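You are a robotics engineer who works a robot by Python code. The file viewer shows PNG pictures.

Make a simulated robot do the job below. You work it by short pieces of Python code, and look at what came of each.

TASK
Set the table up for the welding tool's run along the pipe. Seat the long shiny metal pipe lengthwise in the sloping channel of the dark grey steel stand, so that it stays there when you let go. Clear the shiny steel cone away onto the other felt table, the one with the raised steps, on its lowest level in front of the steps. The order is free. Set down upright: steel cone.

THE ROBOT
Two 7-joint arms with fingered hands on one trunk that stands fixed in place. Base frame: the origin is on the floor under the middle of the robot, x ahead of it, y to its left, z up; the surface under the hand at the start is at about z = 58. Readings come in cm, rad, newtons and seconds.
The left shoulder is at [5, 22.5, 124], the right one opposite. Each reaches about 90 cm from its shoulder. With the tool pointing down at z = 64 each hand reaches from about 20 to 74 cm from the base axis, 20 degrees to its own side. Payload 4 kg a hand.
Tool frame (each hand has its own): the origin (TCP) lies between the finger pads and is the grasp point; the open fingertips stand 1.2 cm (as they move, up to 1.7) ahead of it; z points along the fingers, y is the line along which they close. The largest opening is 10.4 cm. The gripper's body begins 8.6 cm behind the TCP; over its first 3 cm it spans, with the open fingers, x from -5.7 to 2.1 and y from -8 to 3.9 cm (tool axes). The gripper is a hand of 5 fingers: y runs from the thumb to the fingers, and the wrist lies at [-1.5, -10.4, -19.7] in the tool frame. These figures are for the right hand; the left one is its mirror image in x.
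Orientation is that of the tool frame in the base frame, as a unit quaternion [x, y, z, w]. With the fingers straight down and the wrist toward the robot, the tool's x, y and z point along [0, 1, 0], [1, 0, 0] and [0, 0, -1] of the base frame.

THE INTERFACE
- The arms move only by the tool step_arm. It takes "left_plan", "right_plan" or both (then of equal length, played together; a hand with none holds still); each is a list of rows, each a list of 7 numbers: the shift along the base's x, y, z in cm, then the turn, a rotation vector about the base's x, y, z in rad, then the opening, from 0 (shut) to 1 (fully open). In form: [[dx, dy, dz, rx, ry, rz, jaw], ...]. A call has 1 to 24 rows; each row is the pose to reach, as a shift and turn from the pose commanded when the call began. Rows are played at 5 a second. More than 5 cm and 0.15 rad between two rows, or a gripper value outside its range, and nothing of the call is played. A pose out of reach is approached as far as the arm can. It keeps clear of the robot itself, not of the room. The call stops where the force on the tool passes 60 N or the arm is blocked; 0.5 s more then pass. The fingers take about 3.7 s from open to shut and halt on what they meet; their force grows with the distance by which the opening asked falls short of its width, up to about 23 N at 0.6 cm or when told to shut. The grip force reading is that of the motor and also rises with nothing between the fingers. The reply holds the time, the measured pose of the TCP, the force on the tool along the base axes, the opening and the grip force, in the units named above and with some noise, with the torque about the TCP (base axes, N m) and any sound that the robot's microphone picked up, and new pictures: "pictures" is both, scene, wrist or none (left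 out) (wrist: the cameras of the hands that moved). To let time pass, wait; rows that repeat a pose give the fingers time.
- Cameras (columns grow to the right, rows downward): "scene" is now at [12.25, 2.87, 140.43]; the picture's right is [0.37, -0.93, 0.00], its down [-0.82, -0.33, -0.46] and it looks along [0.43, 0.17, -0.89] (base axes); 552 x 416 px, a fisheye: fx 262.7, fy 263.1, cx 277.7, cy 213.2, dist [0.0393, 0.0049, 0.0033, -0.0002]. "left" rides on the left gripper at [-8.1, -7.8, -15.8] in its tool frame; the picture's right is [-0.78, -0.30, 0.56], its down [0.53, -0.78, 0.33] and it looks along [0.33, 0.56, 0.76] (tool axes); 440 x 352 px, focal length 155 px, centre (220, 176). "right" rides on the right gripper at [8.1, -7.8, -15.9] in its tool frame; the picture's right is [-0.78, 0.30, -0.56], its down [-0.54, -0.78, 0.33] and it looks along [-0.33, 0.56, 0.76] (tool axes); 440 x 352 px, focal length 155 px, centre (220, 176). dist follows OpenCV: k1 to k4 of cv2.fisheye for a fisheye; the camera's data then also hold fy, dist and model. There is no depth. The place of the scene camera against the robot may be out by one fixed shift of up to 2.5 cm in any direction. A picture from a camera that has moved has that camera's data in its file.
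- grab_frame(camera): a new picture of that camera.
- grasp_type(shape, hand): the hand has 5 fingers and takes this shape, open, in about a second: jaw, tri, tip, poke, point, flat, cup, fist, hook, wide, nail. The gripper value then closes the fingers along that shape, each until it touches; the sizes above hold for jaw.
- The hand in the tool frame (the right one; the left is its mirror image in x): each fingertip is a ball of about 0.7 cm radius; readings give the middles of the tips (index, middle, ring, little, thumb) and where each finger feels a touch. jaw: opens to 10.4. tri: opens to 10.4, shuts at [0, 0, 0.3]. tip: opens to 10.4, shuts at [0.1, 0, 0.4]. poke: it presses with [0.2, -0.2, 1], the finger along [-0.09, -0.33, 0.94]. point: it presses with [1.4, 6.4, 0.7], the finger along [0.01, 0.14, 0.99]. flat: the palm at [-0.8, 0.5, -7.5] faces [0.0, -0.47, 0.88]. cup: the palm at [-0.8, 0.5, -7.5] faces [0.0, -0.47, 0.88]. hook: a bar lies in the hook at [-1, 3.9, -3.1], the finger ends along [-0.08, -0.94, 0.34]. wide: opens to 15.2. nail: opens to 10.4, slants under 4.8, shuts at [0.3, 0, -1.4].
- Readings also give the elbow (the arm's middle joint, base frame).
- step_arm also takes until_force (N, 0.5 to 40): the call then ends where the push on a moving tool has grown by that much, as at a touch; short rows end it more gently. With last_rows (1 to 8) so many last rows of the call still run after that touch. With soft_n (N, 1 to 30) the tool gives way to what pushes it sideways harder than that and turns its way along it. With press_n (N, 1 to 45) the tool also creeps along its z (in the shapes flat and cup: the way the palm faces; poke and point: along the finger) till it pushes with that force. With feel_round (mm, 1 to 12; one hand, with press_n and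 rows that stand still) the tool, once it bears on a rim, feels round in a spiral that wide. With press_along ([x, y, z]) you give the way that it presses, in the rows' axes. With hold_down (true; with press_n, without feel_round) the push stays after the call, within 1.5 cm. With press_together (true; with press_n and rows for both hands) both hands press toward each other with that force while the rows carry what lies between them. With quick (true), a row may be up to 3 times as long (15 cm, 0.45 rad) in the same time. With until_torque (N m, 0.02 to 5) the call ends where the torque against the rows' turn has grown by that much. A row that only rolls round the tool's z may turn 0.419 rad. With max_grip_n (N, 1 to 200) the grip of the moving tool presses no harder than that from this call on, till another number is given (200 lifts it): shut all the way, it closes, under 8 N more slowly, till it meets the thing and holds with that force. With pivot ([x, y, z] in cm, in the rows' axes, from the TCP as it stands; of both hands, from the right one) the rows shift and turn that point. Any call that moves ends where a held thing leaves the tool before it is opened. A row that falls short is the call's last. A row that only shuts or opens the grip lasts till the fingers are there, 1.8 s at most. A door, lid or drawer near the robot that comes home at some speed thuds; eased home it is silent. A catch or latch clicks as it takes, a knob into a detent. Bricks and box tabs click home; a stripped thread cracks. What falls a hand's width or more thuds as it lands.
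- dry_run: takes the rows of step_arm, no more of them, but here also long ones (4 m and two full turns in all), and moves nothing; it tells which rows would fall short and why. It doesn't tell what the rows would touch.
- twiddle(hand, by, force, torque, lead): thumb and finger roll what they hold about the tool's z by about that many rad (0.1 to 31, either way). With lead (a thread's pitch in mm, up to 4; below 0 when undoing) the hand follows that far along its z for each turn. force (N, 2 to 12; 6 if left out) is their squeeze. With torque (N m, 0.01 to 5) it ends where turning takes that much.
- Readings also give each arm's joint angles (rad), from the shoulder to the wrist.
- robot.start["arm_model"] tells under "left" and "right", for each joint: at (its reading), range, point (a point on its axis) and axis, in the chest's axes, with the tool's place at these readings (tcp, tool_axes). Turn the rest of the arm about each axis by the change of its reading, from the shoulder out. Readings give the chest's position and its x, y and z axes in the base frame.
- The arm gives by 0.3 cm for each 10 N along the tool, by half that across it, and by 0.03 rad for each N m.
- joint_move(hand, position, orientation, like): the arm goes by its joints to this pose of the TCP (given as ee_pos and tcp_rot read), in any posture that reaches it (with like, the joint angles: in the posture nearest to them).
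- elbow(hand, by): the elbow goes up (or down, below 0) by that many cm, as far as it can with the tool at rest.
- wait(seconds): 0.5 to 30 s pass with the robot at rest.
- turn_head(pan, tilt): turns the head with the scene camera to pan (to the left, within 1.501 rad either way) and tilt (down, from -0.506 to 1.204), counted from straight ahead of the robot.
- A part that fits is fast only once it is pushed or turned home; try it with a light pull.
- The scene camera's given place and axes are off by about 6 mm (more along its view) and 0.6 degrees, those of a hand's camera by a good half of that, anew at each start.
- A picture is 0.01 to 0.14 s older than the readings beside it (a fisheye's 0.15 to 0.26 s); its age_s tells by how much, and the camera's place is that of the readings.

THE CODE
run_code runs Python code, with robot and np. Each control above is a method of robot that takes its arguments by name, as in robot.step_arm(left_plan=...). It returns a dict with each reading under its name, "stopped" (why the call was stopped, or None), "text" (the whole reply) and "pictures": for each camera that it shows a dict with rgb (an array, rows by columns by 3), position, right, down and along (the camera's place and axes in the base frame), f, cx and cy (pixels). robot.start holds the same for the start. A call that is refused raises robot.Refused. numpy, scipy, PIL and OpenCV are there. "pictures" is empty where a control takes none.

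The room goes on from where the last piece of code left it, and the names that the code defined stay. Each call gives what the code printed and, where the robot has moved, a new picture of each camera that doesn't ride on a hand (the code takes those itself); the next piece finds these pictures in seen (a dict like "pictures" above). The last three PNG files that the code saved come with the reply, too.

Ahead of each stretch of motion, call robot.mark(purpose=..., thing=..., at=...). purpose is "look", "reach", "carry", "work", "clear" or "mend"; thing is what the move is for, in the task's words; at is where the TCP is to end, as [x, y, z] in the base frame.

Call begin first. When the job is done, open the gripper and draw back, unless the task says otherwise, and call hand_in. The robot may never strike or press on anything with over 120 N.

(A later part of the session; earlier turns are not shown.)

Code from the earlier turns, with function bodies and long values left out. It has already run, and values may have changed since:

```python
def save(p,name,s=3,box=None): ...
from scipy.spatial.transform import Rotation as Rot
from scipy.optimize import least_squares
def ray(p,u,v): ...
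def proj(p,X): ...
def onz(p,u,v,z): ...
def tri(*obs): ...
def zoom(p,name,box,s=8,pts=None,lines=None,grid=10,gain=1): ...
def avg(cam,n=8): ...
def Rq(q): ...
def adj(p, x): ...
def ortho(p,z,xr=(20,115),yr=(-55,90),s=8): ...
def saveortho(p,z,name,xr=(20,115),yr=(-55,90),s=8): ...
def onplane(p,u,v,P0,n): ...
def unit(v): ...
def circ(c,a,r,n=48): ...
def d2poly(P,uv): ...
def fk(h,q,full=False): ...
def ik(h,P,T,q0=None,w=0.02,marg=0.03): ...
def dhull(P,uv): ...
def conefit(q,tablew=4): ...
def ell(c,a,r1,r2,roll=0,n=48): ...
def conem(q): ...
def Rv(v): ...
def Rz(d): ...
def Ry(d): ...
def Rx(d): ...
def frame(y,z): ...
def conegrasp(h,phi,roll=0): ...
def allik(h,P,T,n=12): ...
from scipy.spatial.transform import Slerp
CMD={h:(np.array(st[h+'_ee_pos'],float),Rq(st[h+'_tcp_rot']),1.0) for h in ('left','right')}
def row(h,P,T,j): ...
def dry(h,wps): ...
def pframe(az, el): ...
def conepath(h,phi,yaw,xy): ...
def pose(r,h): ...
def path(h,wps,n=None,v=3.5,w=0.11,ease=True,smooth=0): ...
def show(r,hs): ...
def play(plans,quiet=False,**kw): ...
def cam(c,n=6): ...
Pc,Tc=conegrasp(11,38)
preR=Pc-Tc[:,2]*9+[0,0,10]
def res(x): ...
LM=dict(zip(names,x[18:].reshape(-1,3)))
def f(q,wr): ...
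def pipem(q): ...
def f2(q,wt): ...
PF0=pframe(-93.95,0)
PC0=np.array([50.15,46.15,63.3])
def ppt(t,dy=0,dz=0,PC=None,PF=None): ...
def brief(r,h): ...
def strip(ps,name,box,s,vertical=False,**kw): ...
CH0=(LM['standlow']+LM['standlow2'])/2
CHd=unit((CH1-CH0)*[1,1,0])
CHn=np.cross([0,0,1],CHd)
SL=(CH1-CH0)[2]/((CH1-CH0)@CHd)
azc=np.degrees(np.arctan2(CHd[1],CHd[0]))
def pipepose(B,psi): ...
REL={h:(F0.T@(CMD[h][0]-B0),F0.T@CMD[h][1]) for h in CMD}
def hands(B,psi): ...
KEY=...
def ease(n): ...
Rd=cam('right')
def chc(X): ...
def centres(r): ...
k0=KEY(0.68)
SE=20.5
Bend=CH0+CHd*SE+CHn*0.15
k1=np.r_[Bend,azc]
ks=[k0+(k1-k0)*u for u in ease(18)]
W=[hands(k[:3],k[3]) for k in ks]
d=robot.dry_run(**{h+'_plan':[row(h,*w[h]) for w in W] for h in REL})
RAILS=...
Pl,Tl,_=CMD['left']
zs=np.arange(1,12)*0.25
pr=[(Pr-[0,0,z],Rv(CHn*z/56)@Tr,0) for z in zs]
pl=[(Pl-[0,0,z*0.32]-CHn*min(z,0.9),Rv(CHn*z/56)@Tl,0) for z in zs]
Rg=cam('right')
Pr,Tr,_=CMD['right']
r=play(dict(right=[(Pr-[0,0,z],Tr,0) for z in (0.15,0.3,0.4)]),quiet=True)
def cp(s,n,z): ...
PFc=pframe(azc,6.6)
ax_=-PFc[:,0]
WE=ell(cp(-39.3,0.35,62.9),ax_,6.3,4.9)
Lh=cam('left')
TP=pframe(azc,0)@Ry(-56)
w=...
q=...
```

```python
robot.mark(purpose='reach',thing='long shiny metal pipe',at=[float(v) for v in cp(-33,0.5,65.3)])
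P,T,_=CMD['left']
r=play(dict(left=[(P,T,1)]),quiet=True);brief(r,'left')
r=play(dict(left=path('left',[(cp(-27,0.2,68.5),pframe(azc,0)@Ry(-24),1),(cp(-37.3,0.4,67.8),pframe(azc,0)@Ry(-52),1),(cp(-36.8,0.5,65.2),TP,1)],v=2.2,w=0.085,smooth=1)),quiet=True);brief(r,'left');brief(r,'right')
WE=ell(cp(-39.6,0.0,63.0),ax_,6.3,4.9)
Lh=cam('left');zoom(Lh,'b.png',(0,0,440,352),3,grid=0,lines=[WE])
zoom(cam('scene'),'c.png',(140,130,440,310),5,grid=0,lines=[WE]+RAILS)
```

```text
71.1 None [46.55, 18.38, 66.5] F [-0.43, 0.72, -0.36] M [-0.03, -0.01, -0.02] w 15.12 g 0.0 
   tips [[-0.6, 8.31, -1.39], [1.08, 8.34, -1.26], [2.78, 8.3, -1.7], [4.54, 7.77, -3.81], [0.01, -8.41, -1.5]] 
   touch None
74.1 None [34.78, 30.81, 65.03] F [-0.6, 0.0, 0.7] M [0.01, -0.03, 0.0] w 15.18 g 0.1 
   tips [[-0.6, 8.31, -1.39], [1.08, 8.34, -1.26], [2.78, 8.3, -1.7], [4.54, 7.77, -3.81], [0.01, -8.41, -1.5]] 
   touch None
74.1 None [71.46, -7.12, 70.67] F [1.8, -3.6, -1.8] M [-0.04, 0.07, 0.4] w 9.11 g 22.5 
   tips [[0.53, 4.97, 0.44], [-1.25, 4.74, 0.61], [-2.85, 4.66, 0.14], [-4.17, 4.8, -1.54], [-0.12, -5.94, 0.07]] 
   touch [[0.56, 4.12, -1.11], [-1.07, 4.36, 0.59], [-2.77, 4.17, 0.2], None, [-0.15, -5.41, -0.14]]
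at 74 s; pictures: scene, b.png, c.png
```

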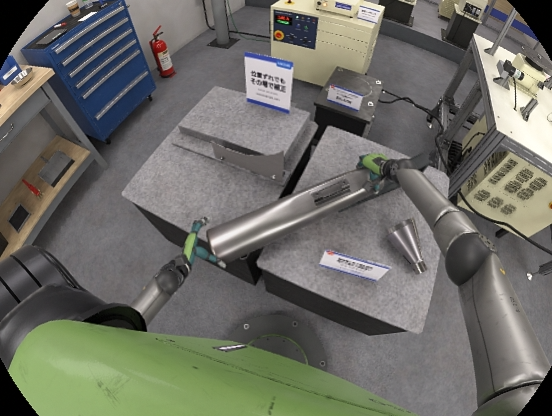

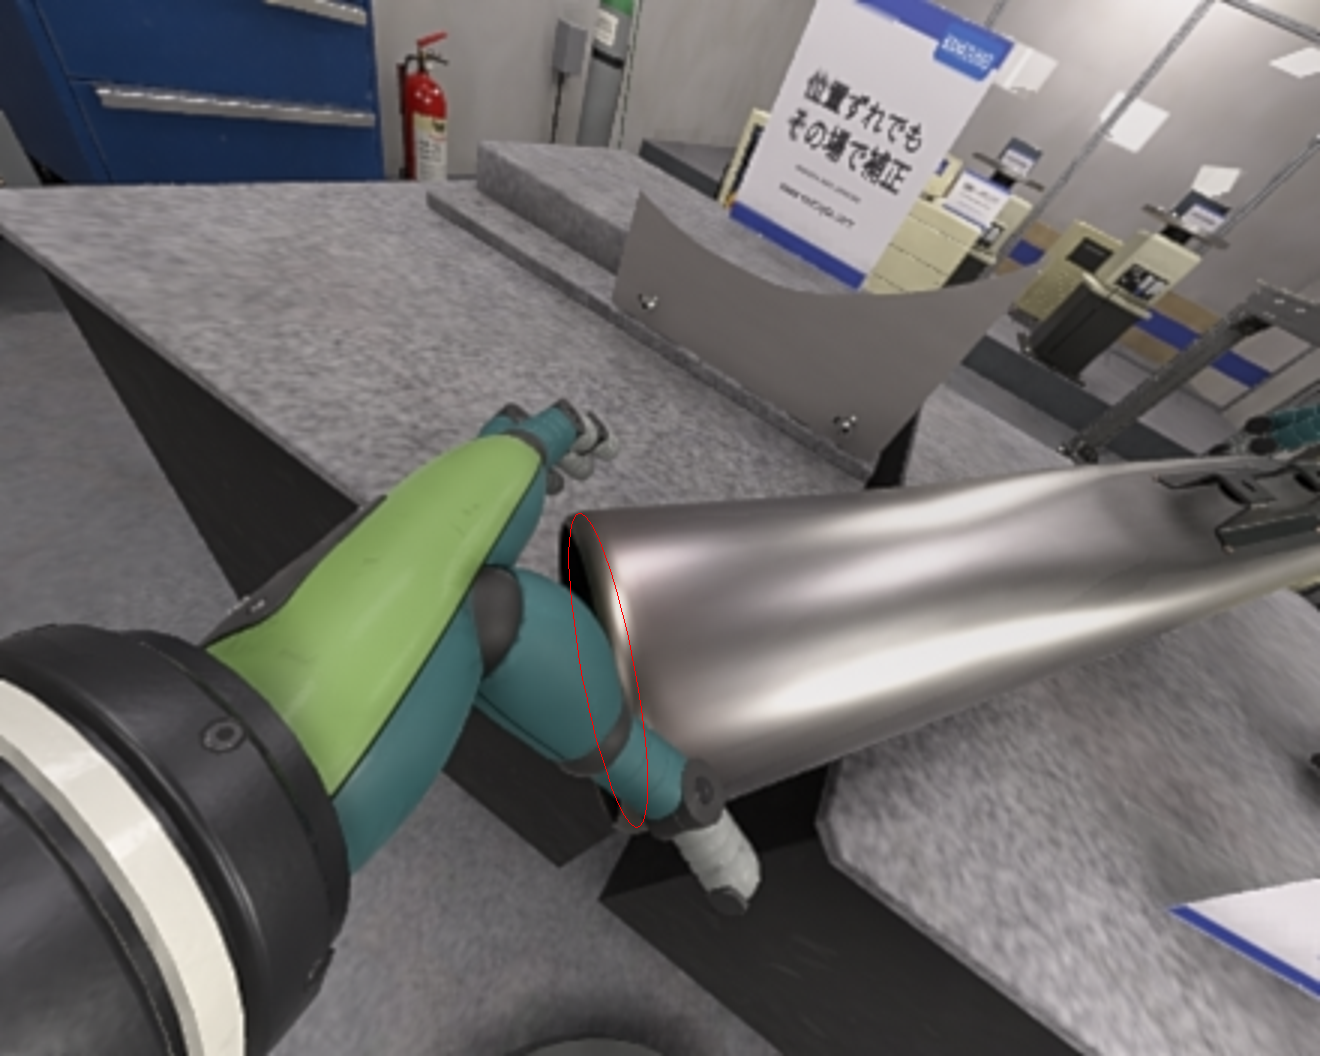

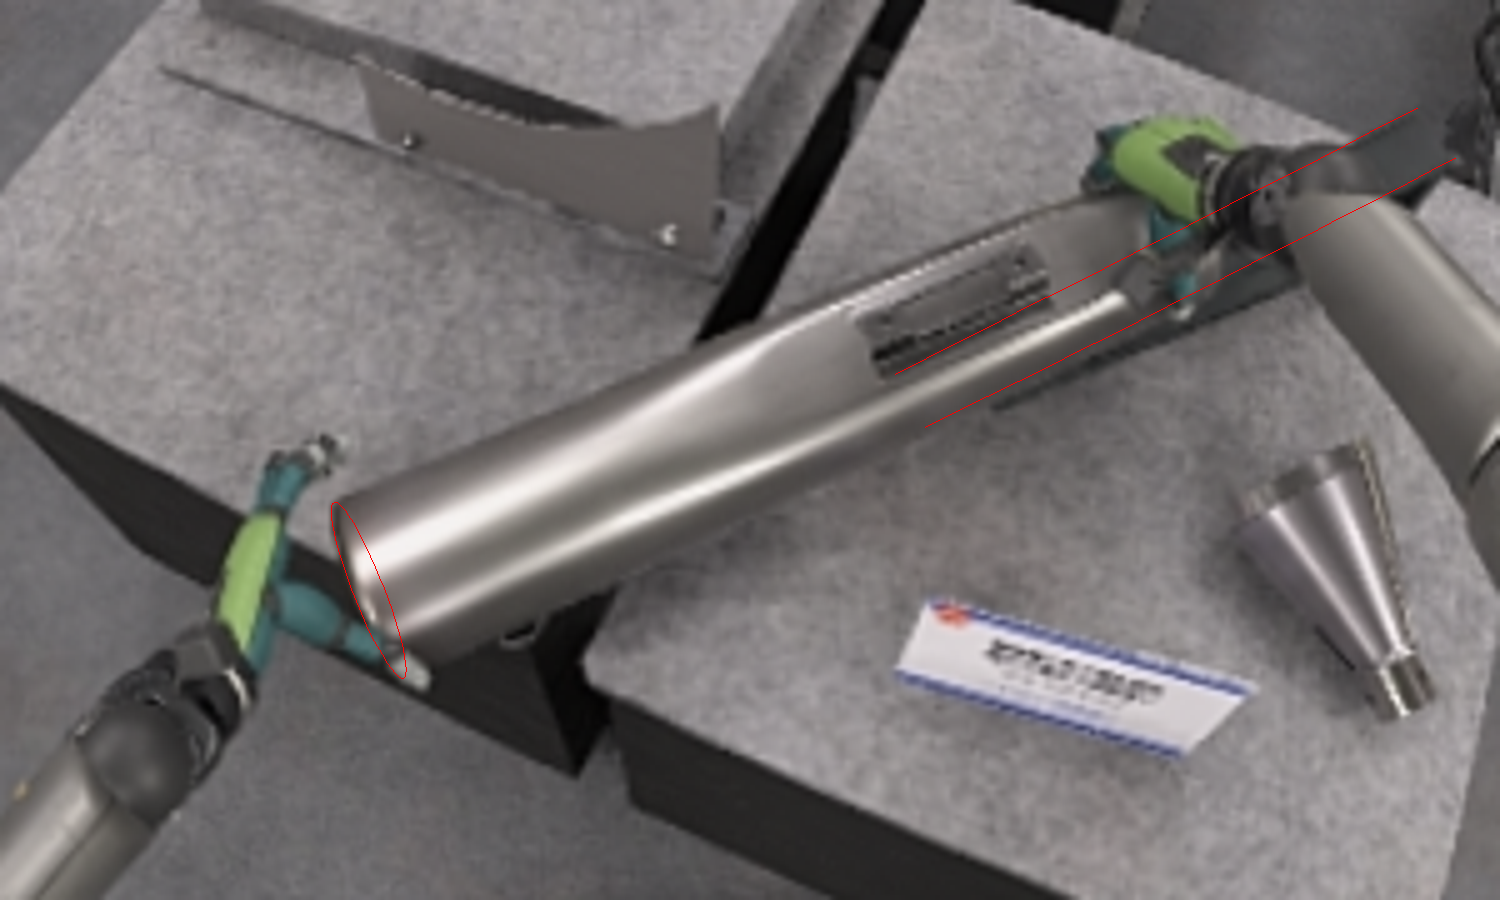

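```python
r=play(dict(left=path('left',[(cp(-36,0.05,65.3),TP,1),(cp(-31.5,0.05,65.4),TP,1)],v=0.5,ease=False)),until_force=4,quiet=True);brief(r,'left');brief(r,'right');print(chc(r['left_ee_pos']))
Lh=cam('left');zoom(Lh,'b.png',(0,0,440,352),3,grid=0,lines=[WE])
zoom(cam('scene'),'c.png',(160,190,280,300),9,grid=0,lines=[WE])
```

```text
76.6 stopped in row 10 (left hand): the force on the tool changed by as much as was asked; the commanded pose now lies on the row's line, as far along as the tool got [36.88, 27.89, 65.43] F [-1.2, 2.3, 0.1] M [0.04, 0.0, 0.03] w 15.18 g 0.1 
   tips [[-0.6, 8.31, -1.39], [1.08, 8.34, -1.26], [2.78, 8.3, -1.7], [4.65, 7.77, -3.92], [0.01, -8.41, -1.5]] 
   touch [None, None, None, [4.44, 6.21, -4.36], None]
76.6 stopped in row 10 (left hand): the force on the tool changed by as much as was asked; the commanded pose now lies on the row's line, as far along as the tool got [71.45, -7.19, 71.0] F [1.9, -1.7, -2.6] M [0.0, 0.03, 0.2] w 9.58 g 23.0 
   tips [[0.54, 4.75, 0.52], [-1.25, 4.57, 0.65], [-2.76, 4.54, 0.22], [-4.33, 4.06, -1.19], [0.03, -5.96, 0.09]] 
   touch [[0.47, 4.23, 0.5], [-1.23, 4.07, 0.72], [-2.83, 4.0, 0.28], None, [0.06, -5.4, -0.54]]
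[-33.208   0.097  65.43 ]
at 77 s; pictures: scene, b.png, c.png
```

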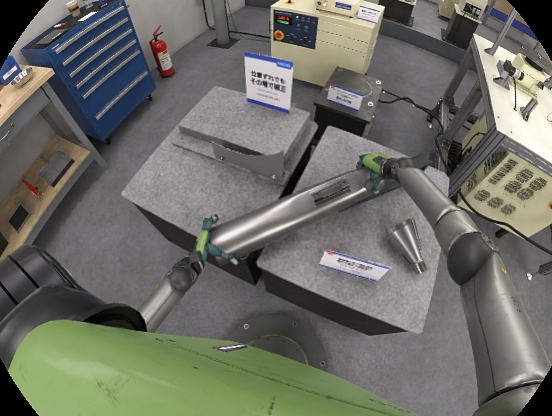

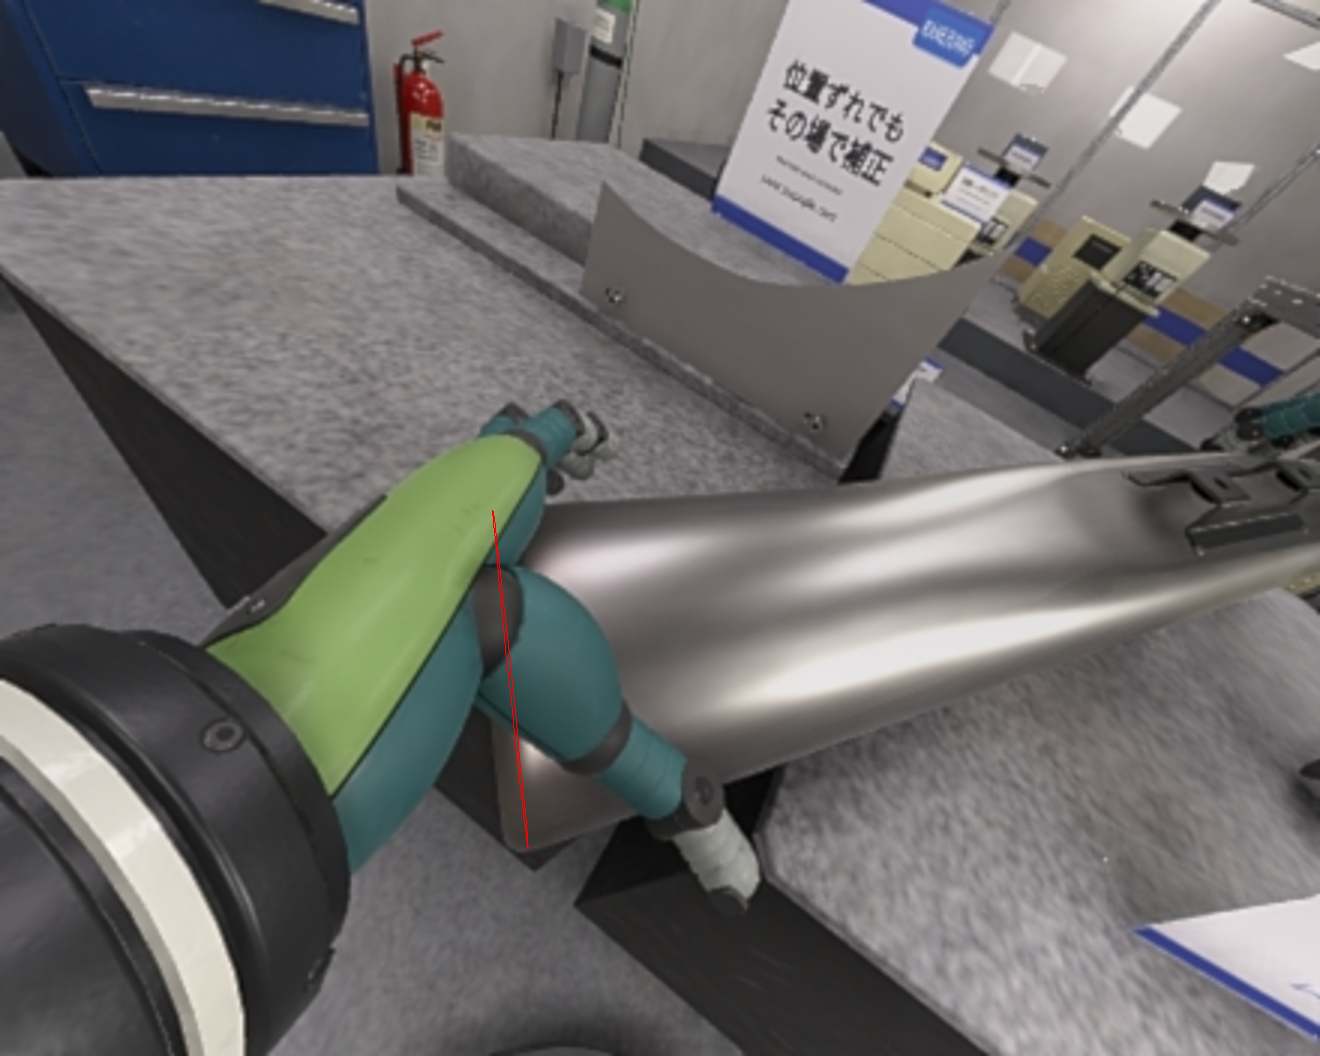

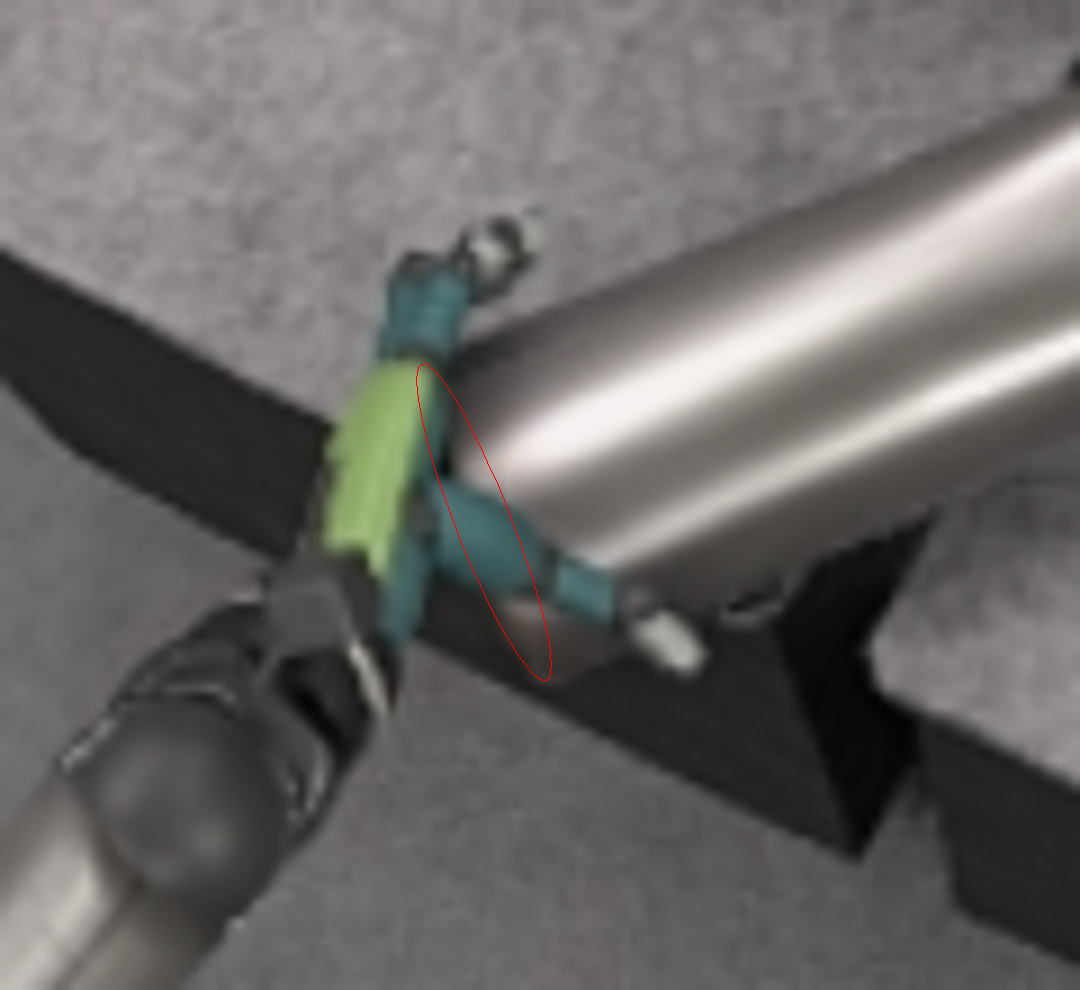

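```python
P,T,_=CMD['left'];CMD['left']=(P,T,1)
r=play(dict(left=[(P,TP,0.6),(P,TP,0.6)]),max_grip_n=12,quiet=True);brief(r,'left')
robot.mark(purpose='clear',thing='long shiny metal pipe',at=[float(v) for v in preR])
P,T,_=CMD['right']
r=play(dict(right=[(P,T,0.92)]),quiet=True);brief(r,'right');brief(r,'left')
Rg=cam('right');zoom(Rg,'a.png',(0,0,440,352),2,grid=0,lines=RAILS)
zoom(cam('scene'),'c.png',(140,130,440,310),5,grid=0,lines=[WE]+RAILS)
```

```text
77.5 None [36.71, 28.26, 65.55] F [-0.1, 7.3, 1.2] M [0.14, -0.01, 0.18] w 11.89 g 0.1 
   tips [[-0.64, 5.87, 0.31], [1.12, 6.44, 0.21], [2.69, 7.25, -0.72], [4.48, 7.57, -3.61], [0.02, -6.73, -0.27]] 
   touch [[-0.4, 5.31, 0.18], [1.0, 5.77, 0.12], None, [4.5, 5.86, -4.2], None]
80.0 None [71.47, -7.09, 71.3] F [-0.04, -0.46, -0.52] M [0.0, -0.03, 0.03] w 14.13 g 0.1 
   tips [[0.6, 7.64, -0.9], [-1.05, 7.63, -0.83], [-2.81, 7.64, -1.06], [-4.43, 7.22, -3.29], [0.03, -7.72, -0.96]] 
   touch None
80.0 None [36.71, 28.15, 65.56] F [-1.2, 3.45, 3.86] M [0.07, 0.04, -0.02] w 11.31 g 12.0 
   tips [[-0.64, 5.87, 0.31], [1.14, 6.38, 0.02], [2.71, 6.92, -0.66], [4.6, 7.62, -3.73], [-0.03, -6.13, 0.04]] 
   touch [[-0.47, 5.27, -0.05], [1.06, 5.97, 0.0], [3.21, 4.46, -5.48], [4.45, 6.0, -4.53], [0.1, -5.73, 0.22]]
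at 80 s; pictures: scene, a.png, c.png
```

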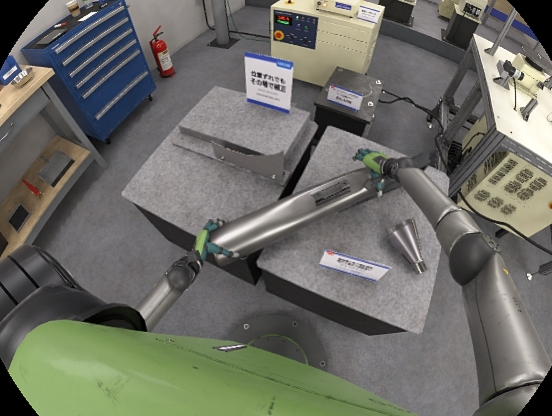

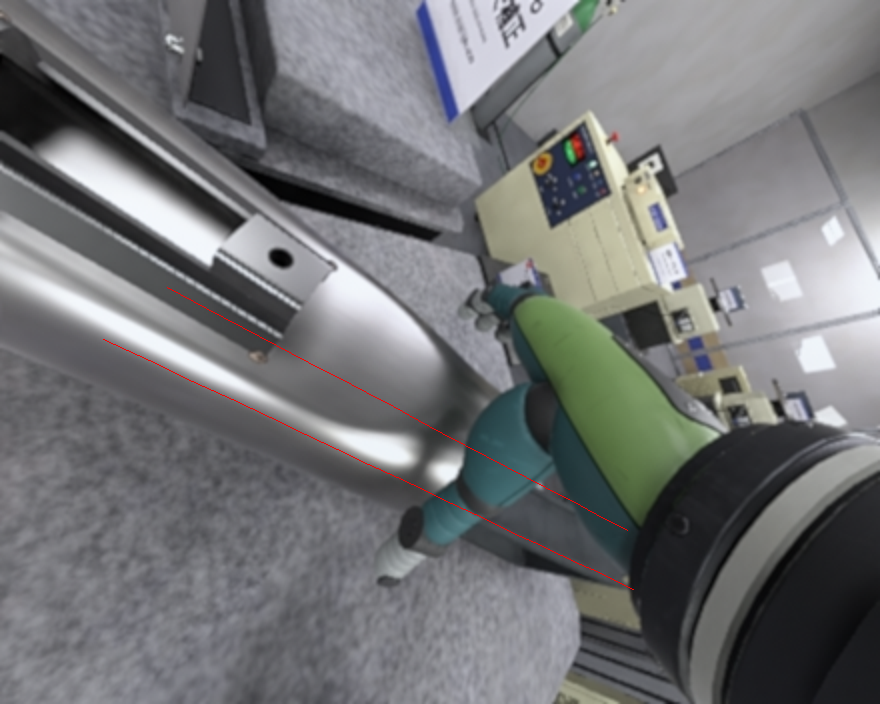

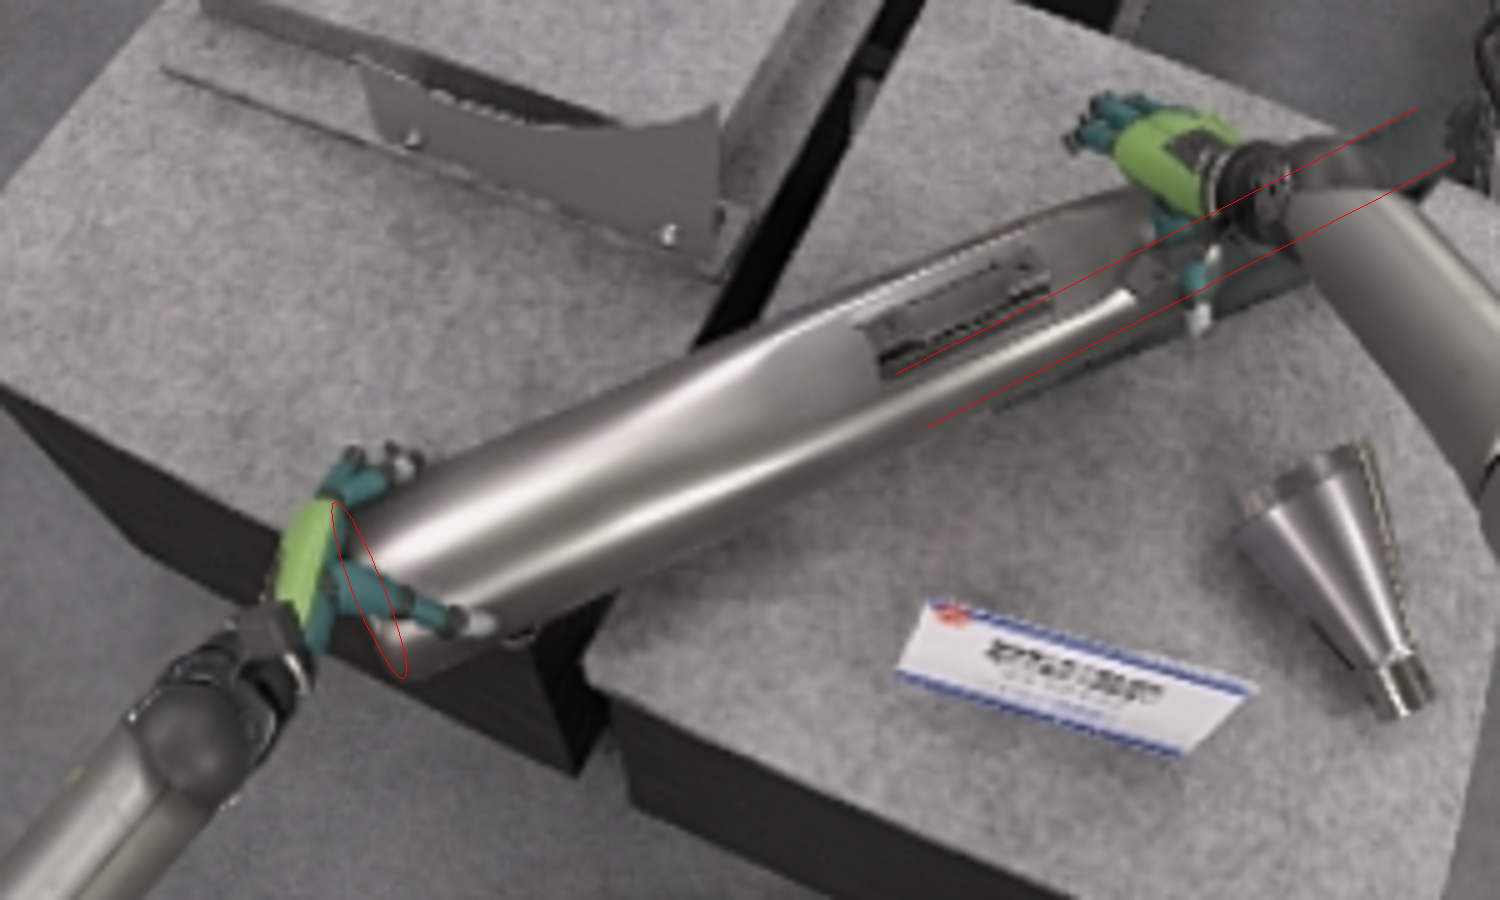

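```python
P,T,_=CMD['right']
sl=Slerp([0,1],Rot.from_matrix([T,Tc]))
r=play(dict(right=path('right',[(P+[0,-0.8,9.5],T,0.92),([62,-20,83],sl(.5).as_matrix(),0.8),(preR,Tc,0.72)],v=3.2,w=0.1,smooth=1)),quiet=True);brief(r,'right');brief(r,'left')
Rg=cam('right');zoom(Rg,'a.png',(0,60,260,352),4,grid=0,lines=RAILS)
zoom(cam('scene'),'c.png',(290,130,440,240),9,grid=0,lines=RAILS)
```

```text
85.4 None [50.19, -35.07, 78.13] F [-0.5, 0.3, -0.6] M [-0.03, -0.07, -0.03] w 11.14 g 0.1 
   tips [[0.62, 6.09, 0.13], [-1.05, 6.19, 0.25], [-2.66, 6.35, -0.2], [-4.28, 5.93, -2.18], [-0.06, -6.22, -0.04]] 
   touch None
85.4 None [36.69, 27.97, 65.8] F [-1.9, 4.3, 6.3] M [0.11, 0.11, 0.1] w 11.29 g 4.6 
   tips [[-0.7, 5.85, 0.3], [1.04, 6.52, 0.05], [2.68, 7.1, -0.57], [4.54, 7.42, -3.64], [-0.07, -6.19, -0.02]] 
   touch [[-0.47, 5.36, 0.43], [1.13, 5.87, 0.08], None, [4.43, 5.78, -4.38], [0.18, -5.76, 0.16]]
at 85 s; pictures: scene, a.png, c.png
```

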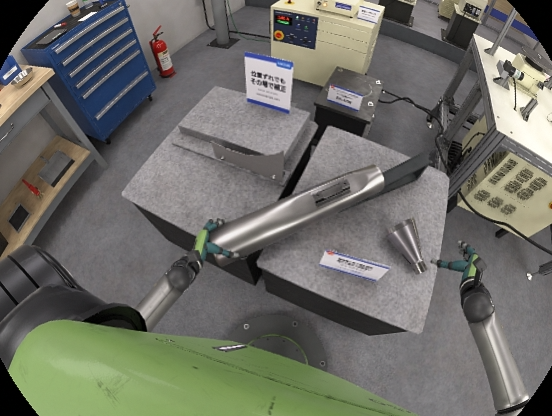

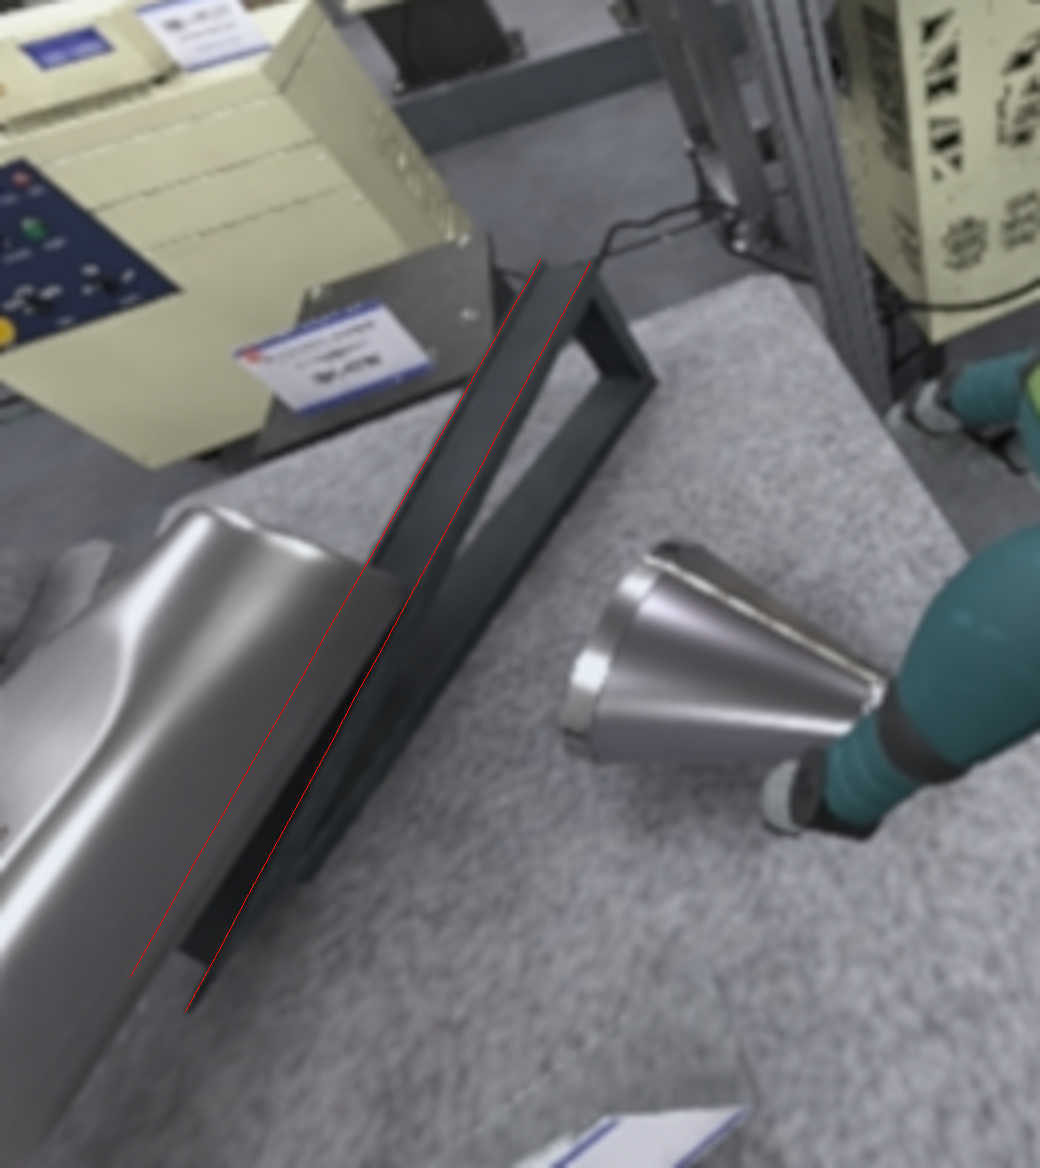

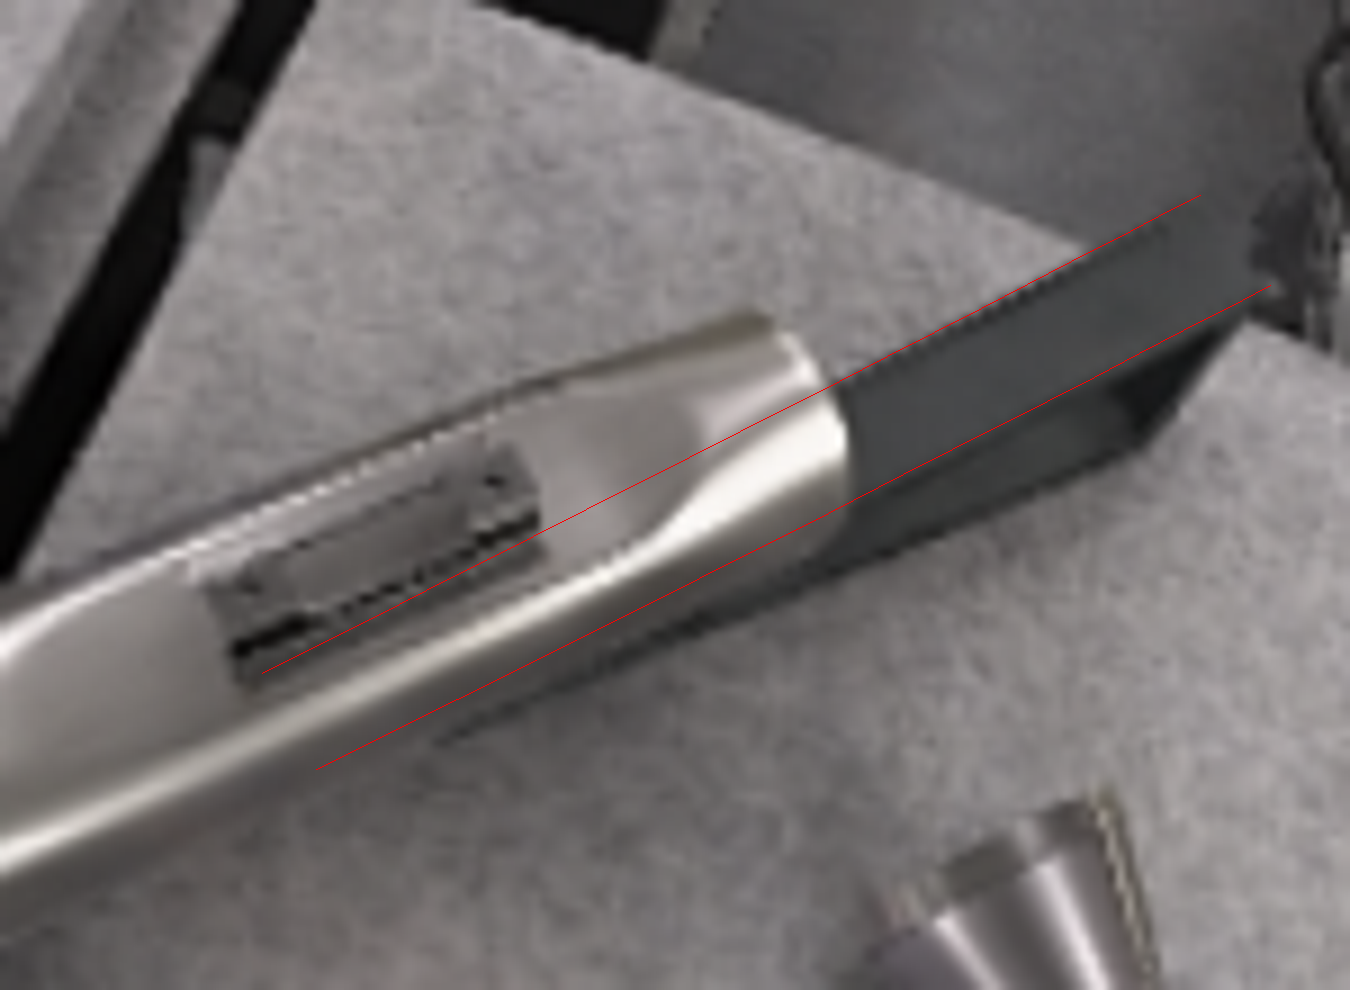

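```python
Sg=cam('scene')
def f(q):
    E=np.r_[ell(cp(19.3,q[0],q[1]),ax_,q[2],q[3]),ell(cp(13,q[0],q[1]-0.73),ax_,q[2]+.15,q[3])]
    return [dhull(proj(p,E),uv) for p,uv in [(Sg,(370,165)),(Sg,(377,194)),(Rg,(41,194)),(Rg,(97,217))]]+[(q[2]-4.8)*2,(q[3]-5.2)*1]
s=least_squares(f,[0,70,4.8,5.2]);print(s.x,s.fun)
robot.mark(purpose='work',thing='long shiny metal pipe',at=[float(v) for v in cp(0.5,0,66.3)])
P,T,_=CMD['left'];print(chc(P))
r=play(dict(left=path('left',[(cp(-26.5,0.0,65.5),TP,0.6)],v=0.5,ease=False)),until_force=25,quiet=True);brief(r,'left');print(chc(r['left_ee_pos']),np.array([CHd,CHn,[0,0,1]])@r['left_wrist_force'])
Rh=cam('right');zoom(Rh,'a.png',(0,60,260,352),3,grid=0,lines=RAILS)
zoom(cam('scene'),'c.png',(160,130,440,310),5,grid=0,lines=RAILS)
```

```text
[-0.735 70.155  4.952  5.341] [ 0.138  0.111 -0.005  0.013  0.304  0.141]
[-33.208   0.097  65.43 ]
88.6 None [41.07, 23.52, 65.72] F [-7.8, 9.0, 9.8] M [-0.01, 0.26, 0.08] w 10.97 g 5.0 
   tips [[-0.63, 5.78, 0.28], [1.04, 6.44, 0.11], [2.7, 6.98, -0.69], [4.79, 7.98, -4.29], [-0.31, -6.42, -0.16]] 
   touch [[-0.42, 5.29, 0.46], None, [3.41, 3.8, -6.4], [4.62, 5.25, -5.64], [-0.07, -6.01, -0.05]]
[-27.154   0.053  65.72 ] [-11.89    0.685   9.8  ]
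at 89 s; pictures: scene, a.png, c.png
```

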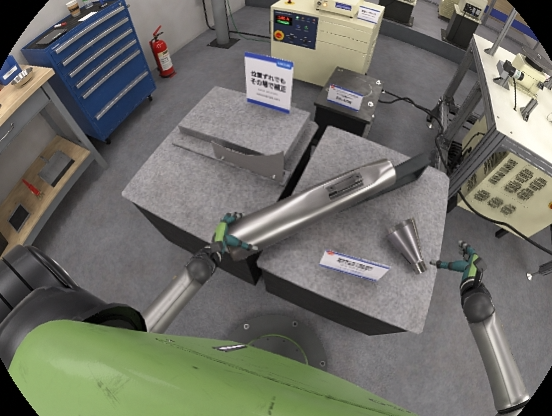

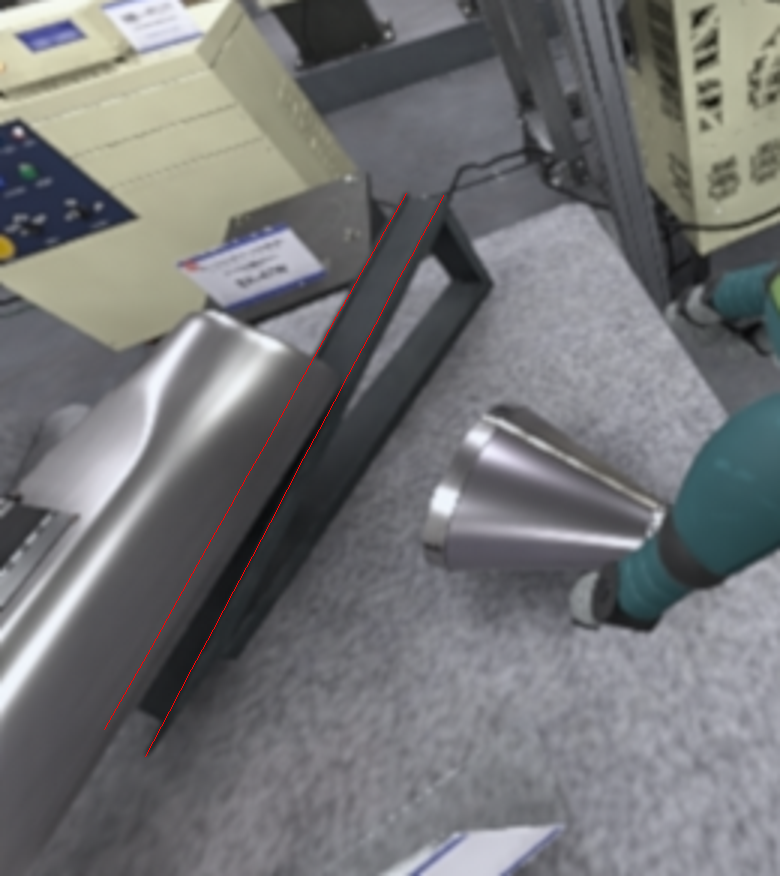

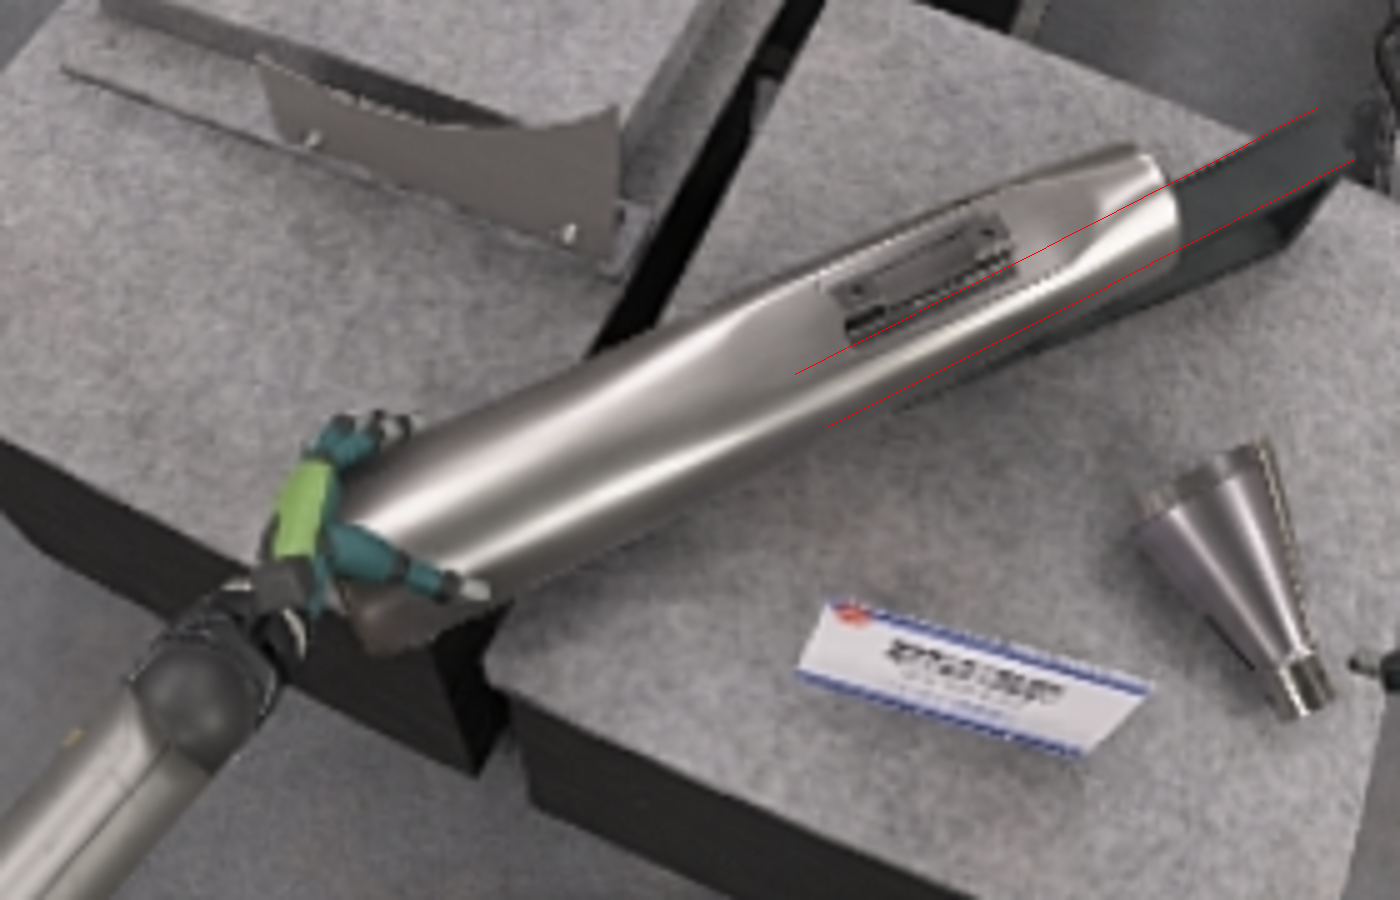

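```python
Sh=cam('scene');Lh=cam('left')
zoom(Sh,'a.png',(315,150,405,210),14,gain=1.3)
zoom(Lh,'b.png',(350,125,440,205),12,gain=1.5)
zoom(Rh,'c.png',(0,200,60,280),12,gain=1.3)
```

```text
at 89 s; pictures: a.png, b.png, c.png
```

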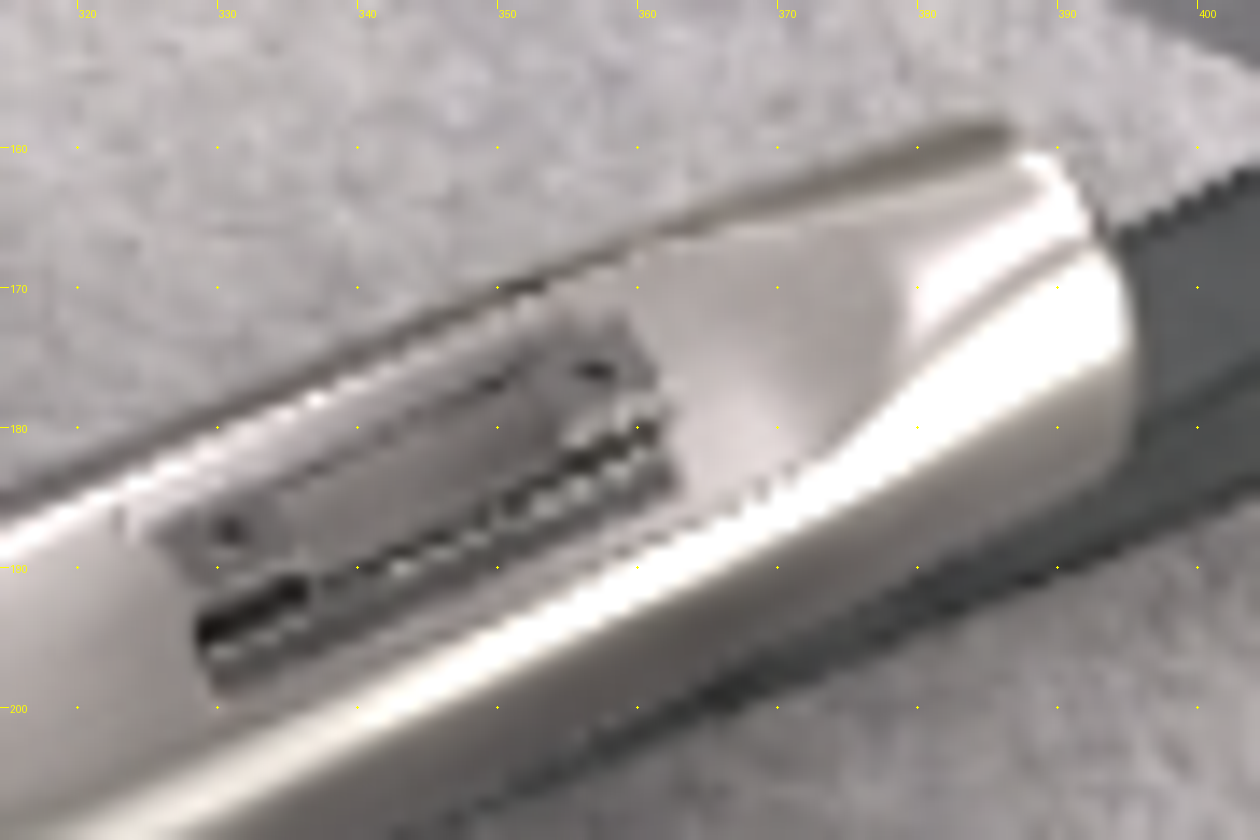

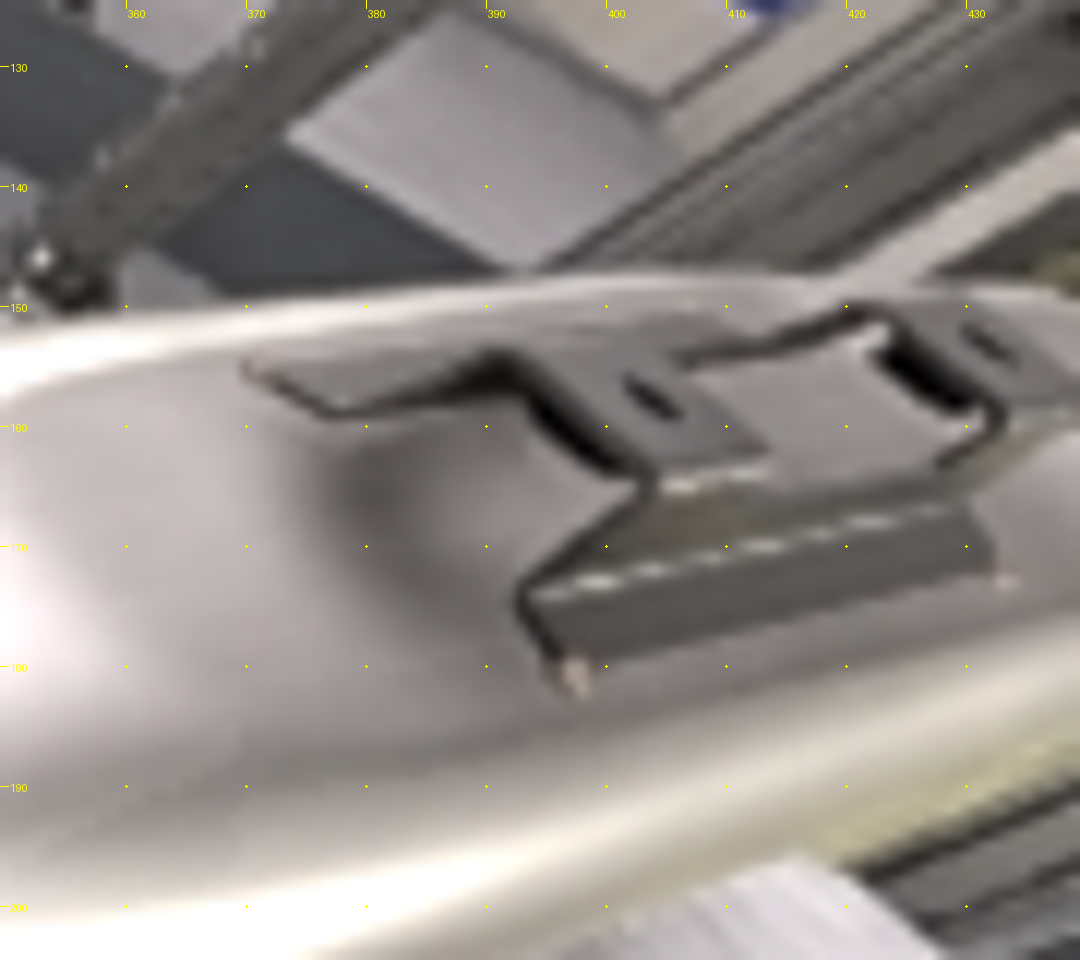

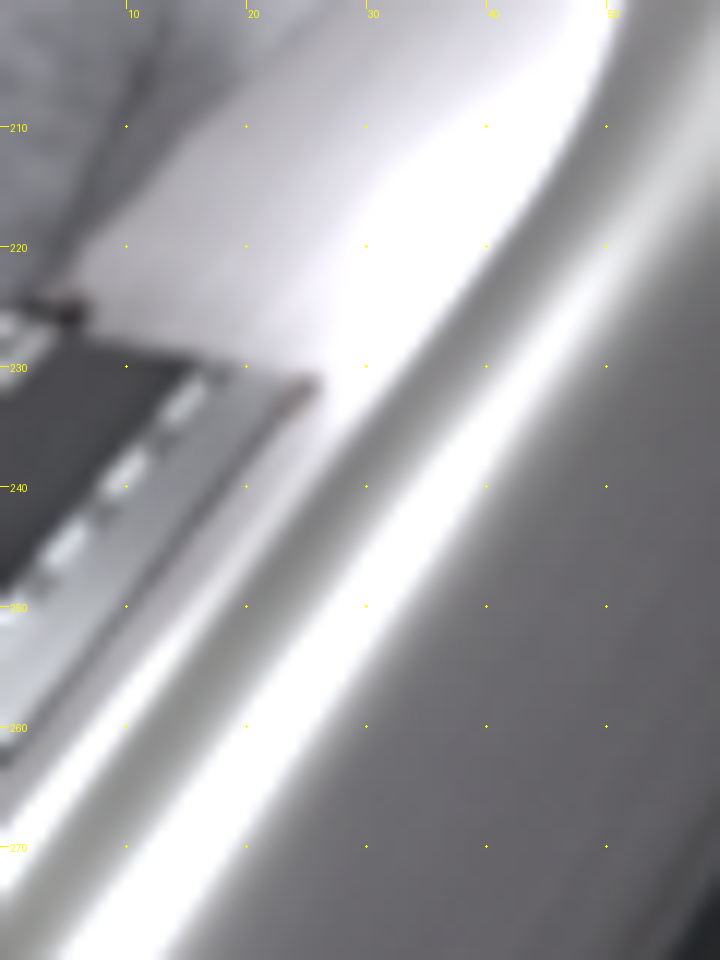

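```python
BL={k:PF0.T@(LM[k]-PC0) for k in('h1','h2','w1','w2','w3','w4')}
print(BL)
def pipefit(ob,s0,el0,extra=None):
    def pf(q): return cp(q[0],q[1],q[2]),pframe(azc+q[3],q[4])@Rx(q[5])
    def f(q):
        C,F_=pf(q);r=[]
        for p,k,uv in ob: r+=list(proj(p,C+F_@BL[k])[0]-uv)
        if extra: r+=extra(C,F_)
        return r
    s=least_squares(f,[s0,0,67,0,el0,0]);C,F_=pf(s.x)
    print('s,n,z,yaw,pitch,roll',s.x,'rms',np.sqrt(np.mean(s.fun**2)))
    print('up.n',-F_[:,2]@CHn,'narrow',chc(C+F_@[-29.8,0,0]),'wide',chc(C+F_@[29.8,0,0]),'narrow bottom',chc(C+F_@[-29.8,0,5.3]),'wide bottom',chc(C+F_@[29.8,0,5.3]))
    return C,F_
ob=[(Sh,'h1',(357,176)),(Sh,'h2',(331,187.3)),(Sh,'w3',(323.2,186.8)),(Sh,'w4',(330.8,199)),(Lh,'h1',(431.8,153.3)),(Lh,'h2',(403.8,157.5)),(Lh,'w3',(370.5,155.5)),(Lh,'w4',(397,181)),(Lh,'w2',(433,172.5)),(Rh,'w2',(24.3,232.3)),(Rh,'w1',(5,225))]
pipefit(ob,-5,8);
pipefit(ob,-5,8,lambda C,F_:[(chc(C+F_@[29.8,0,5.3])[2]-58)*3,(chc(C+F_@[23,0,-2])[1]+0.3)*4]);
```

```text
{'h1': array([-15.035,   0.061,  -7.783]), 'h2': array([-5.631,  0.113, -7.542]), 'w1': array([-16.317,   2.612,  -5.604]), 'w2': array([-16.28 ,  -2.576,  -5.541]), 'w3': array([-4.447,  2.726, -5.344]), 'w4': array([-4.443, -2.531, -5.327])}
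s,n,z,yaw,pitch,roll [-4.304 -0.516 66.91   0.789  7.607 -3.142] rms 0.5988384203863649
up.n -0.0566222259926632 narrow [25.23  -0.109 70.855] wide [-33.839  -0.922  62.966] narrow bottom [25.927  0.191 65.61 ] wide bottom [-33.143  -0.622  57.72 ]
s,n,z,yaw,pitch,roll [-4.342 -0.361 66.965  0.101  7.386 -3.509] rms 0.6605545152164933
up.n -0.06143019216263753 narrow [25.211 -0.309 70.796] wide [-33.894  -0.413  63.135] narrow bottom [25.891  0.017 65.55 ] wide bottom [-33.215  -0.087  57.889]
at 89 s; pictures: none, as the robot has not moved
```

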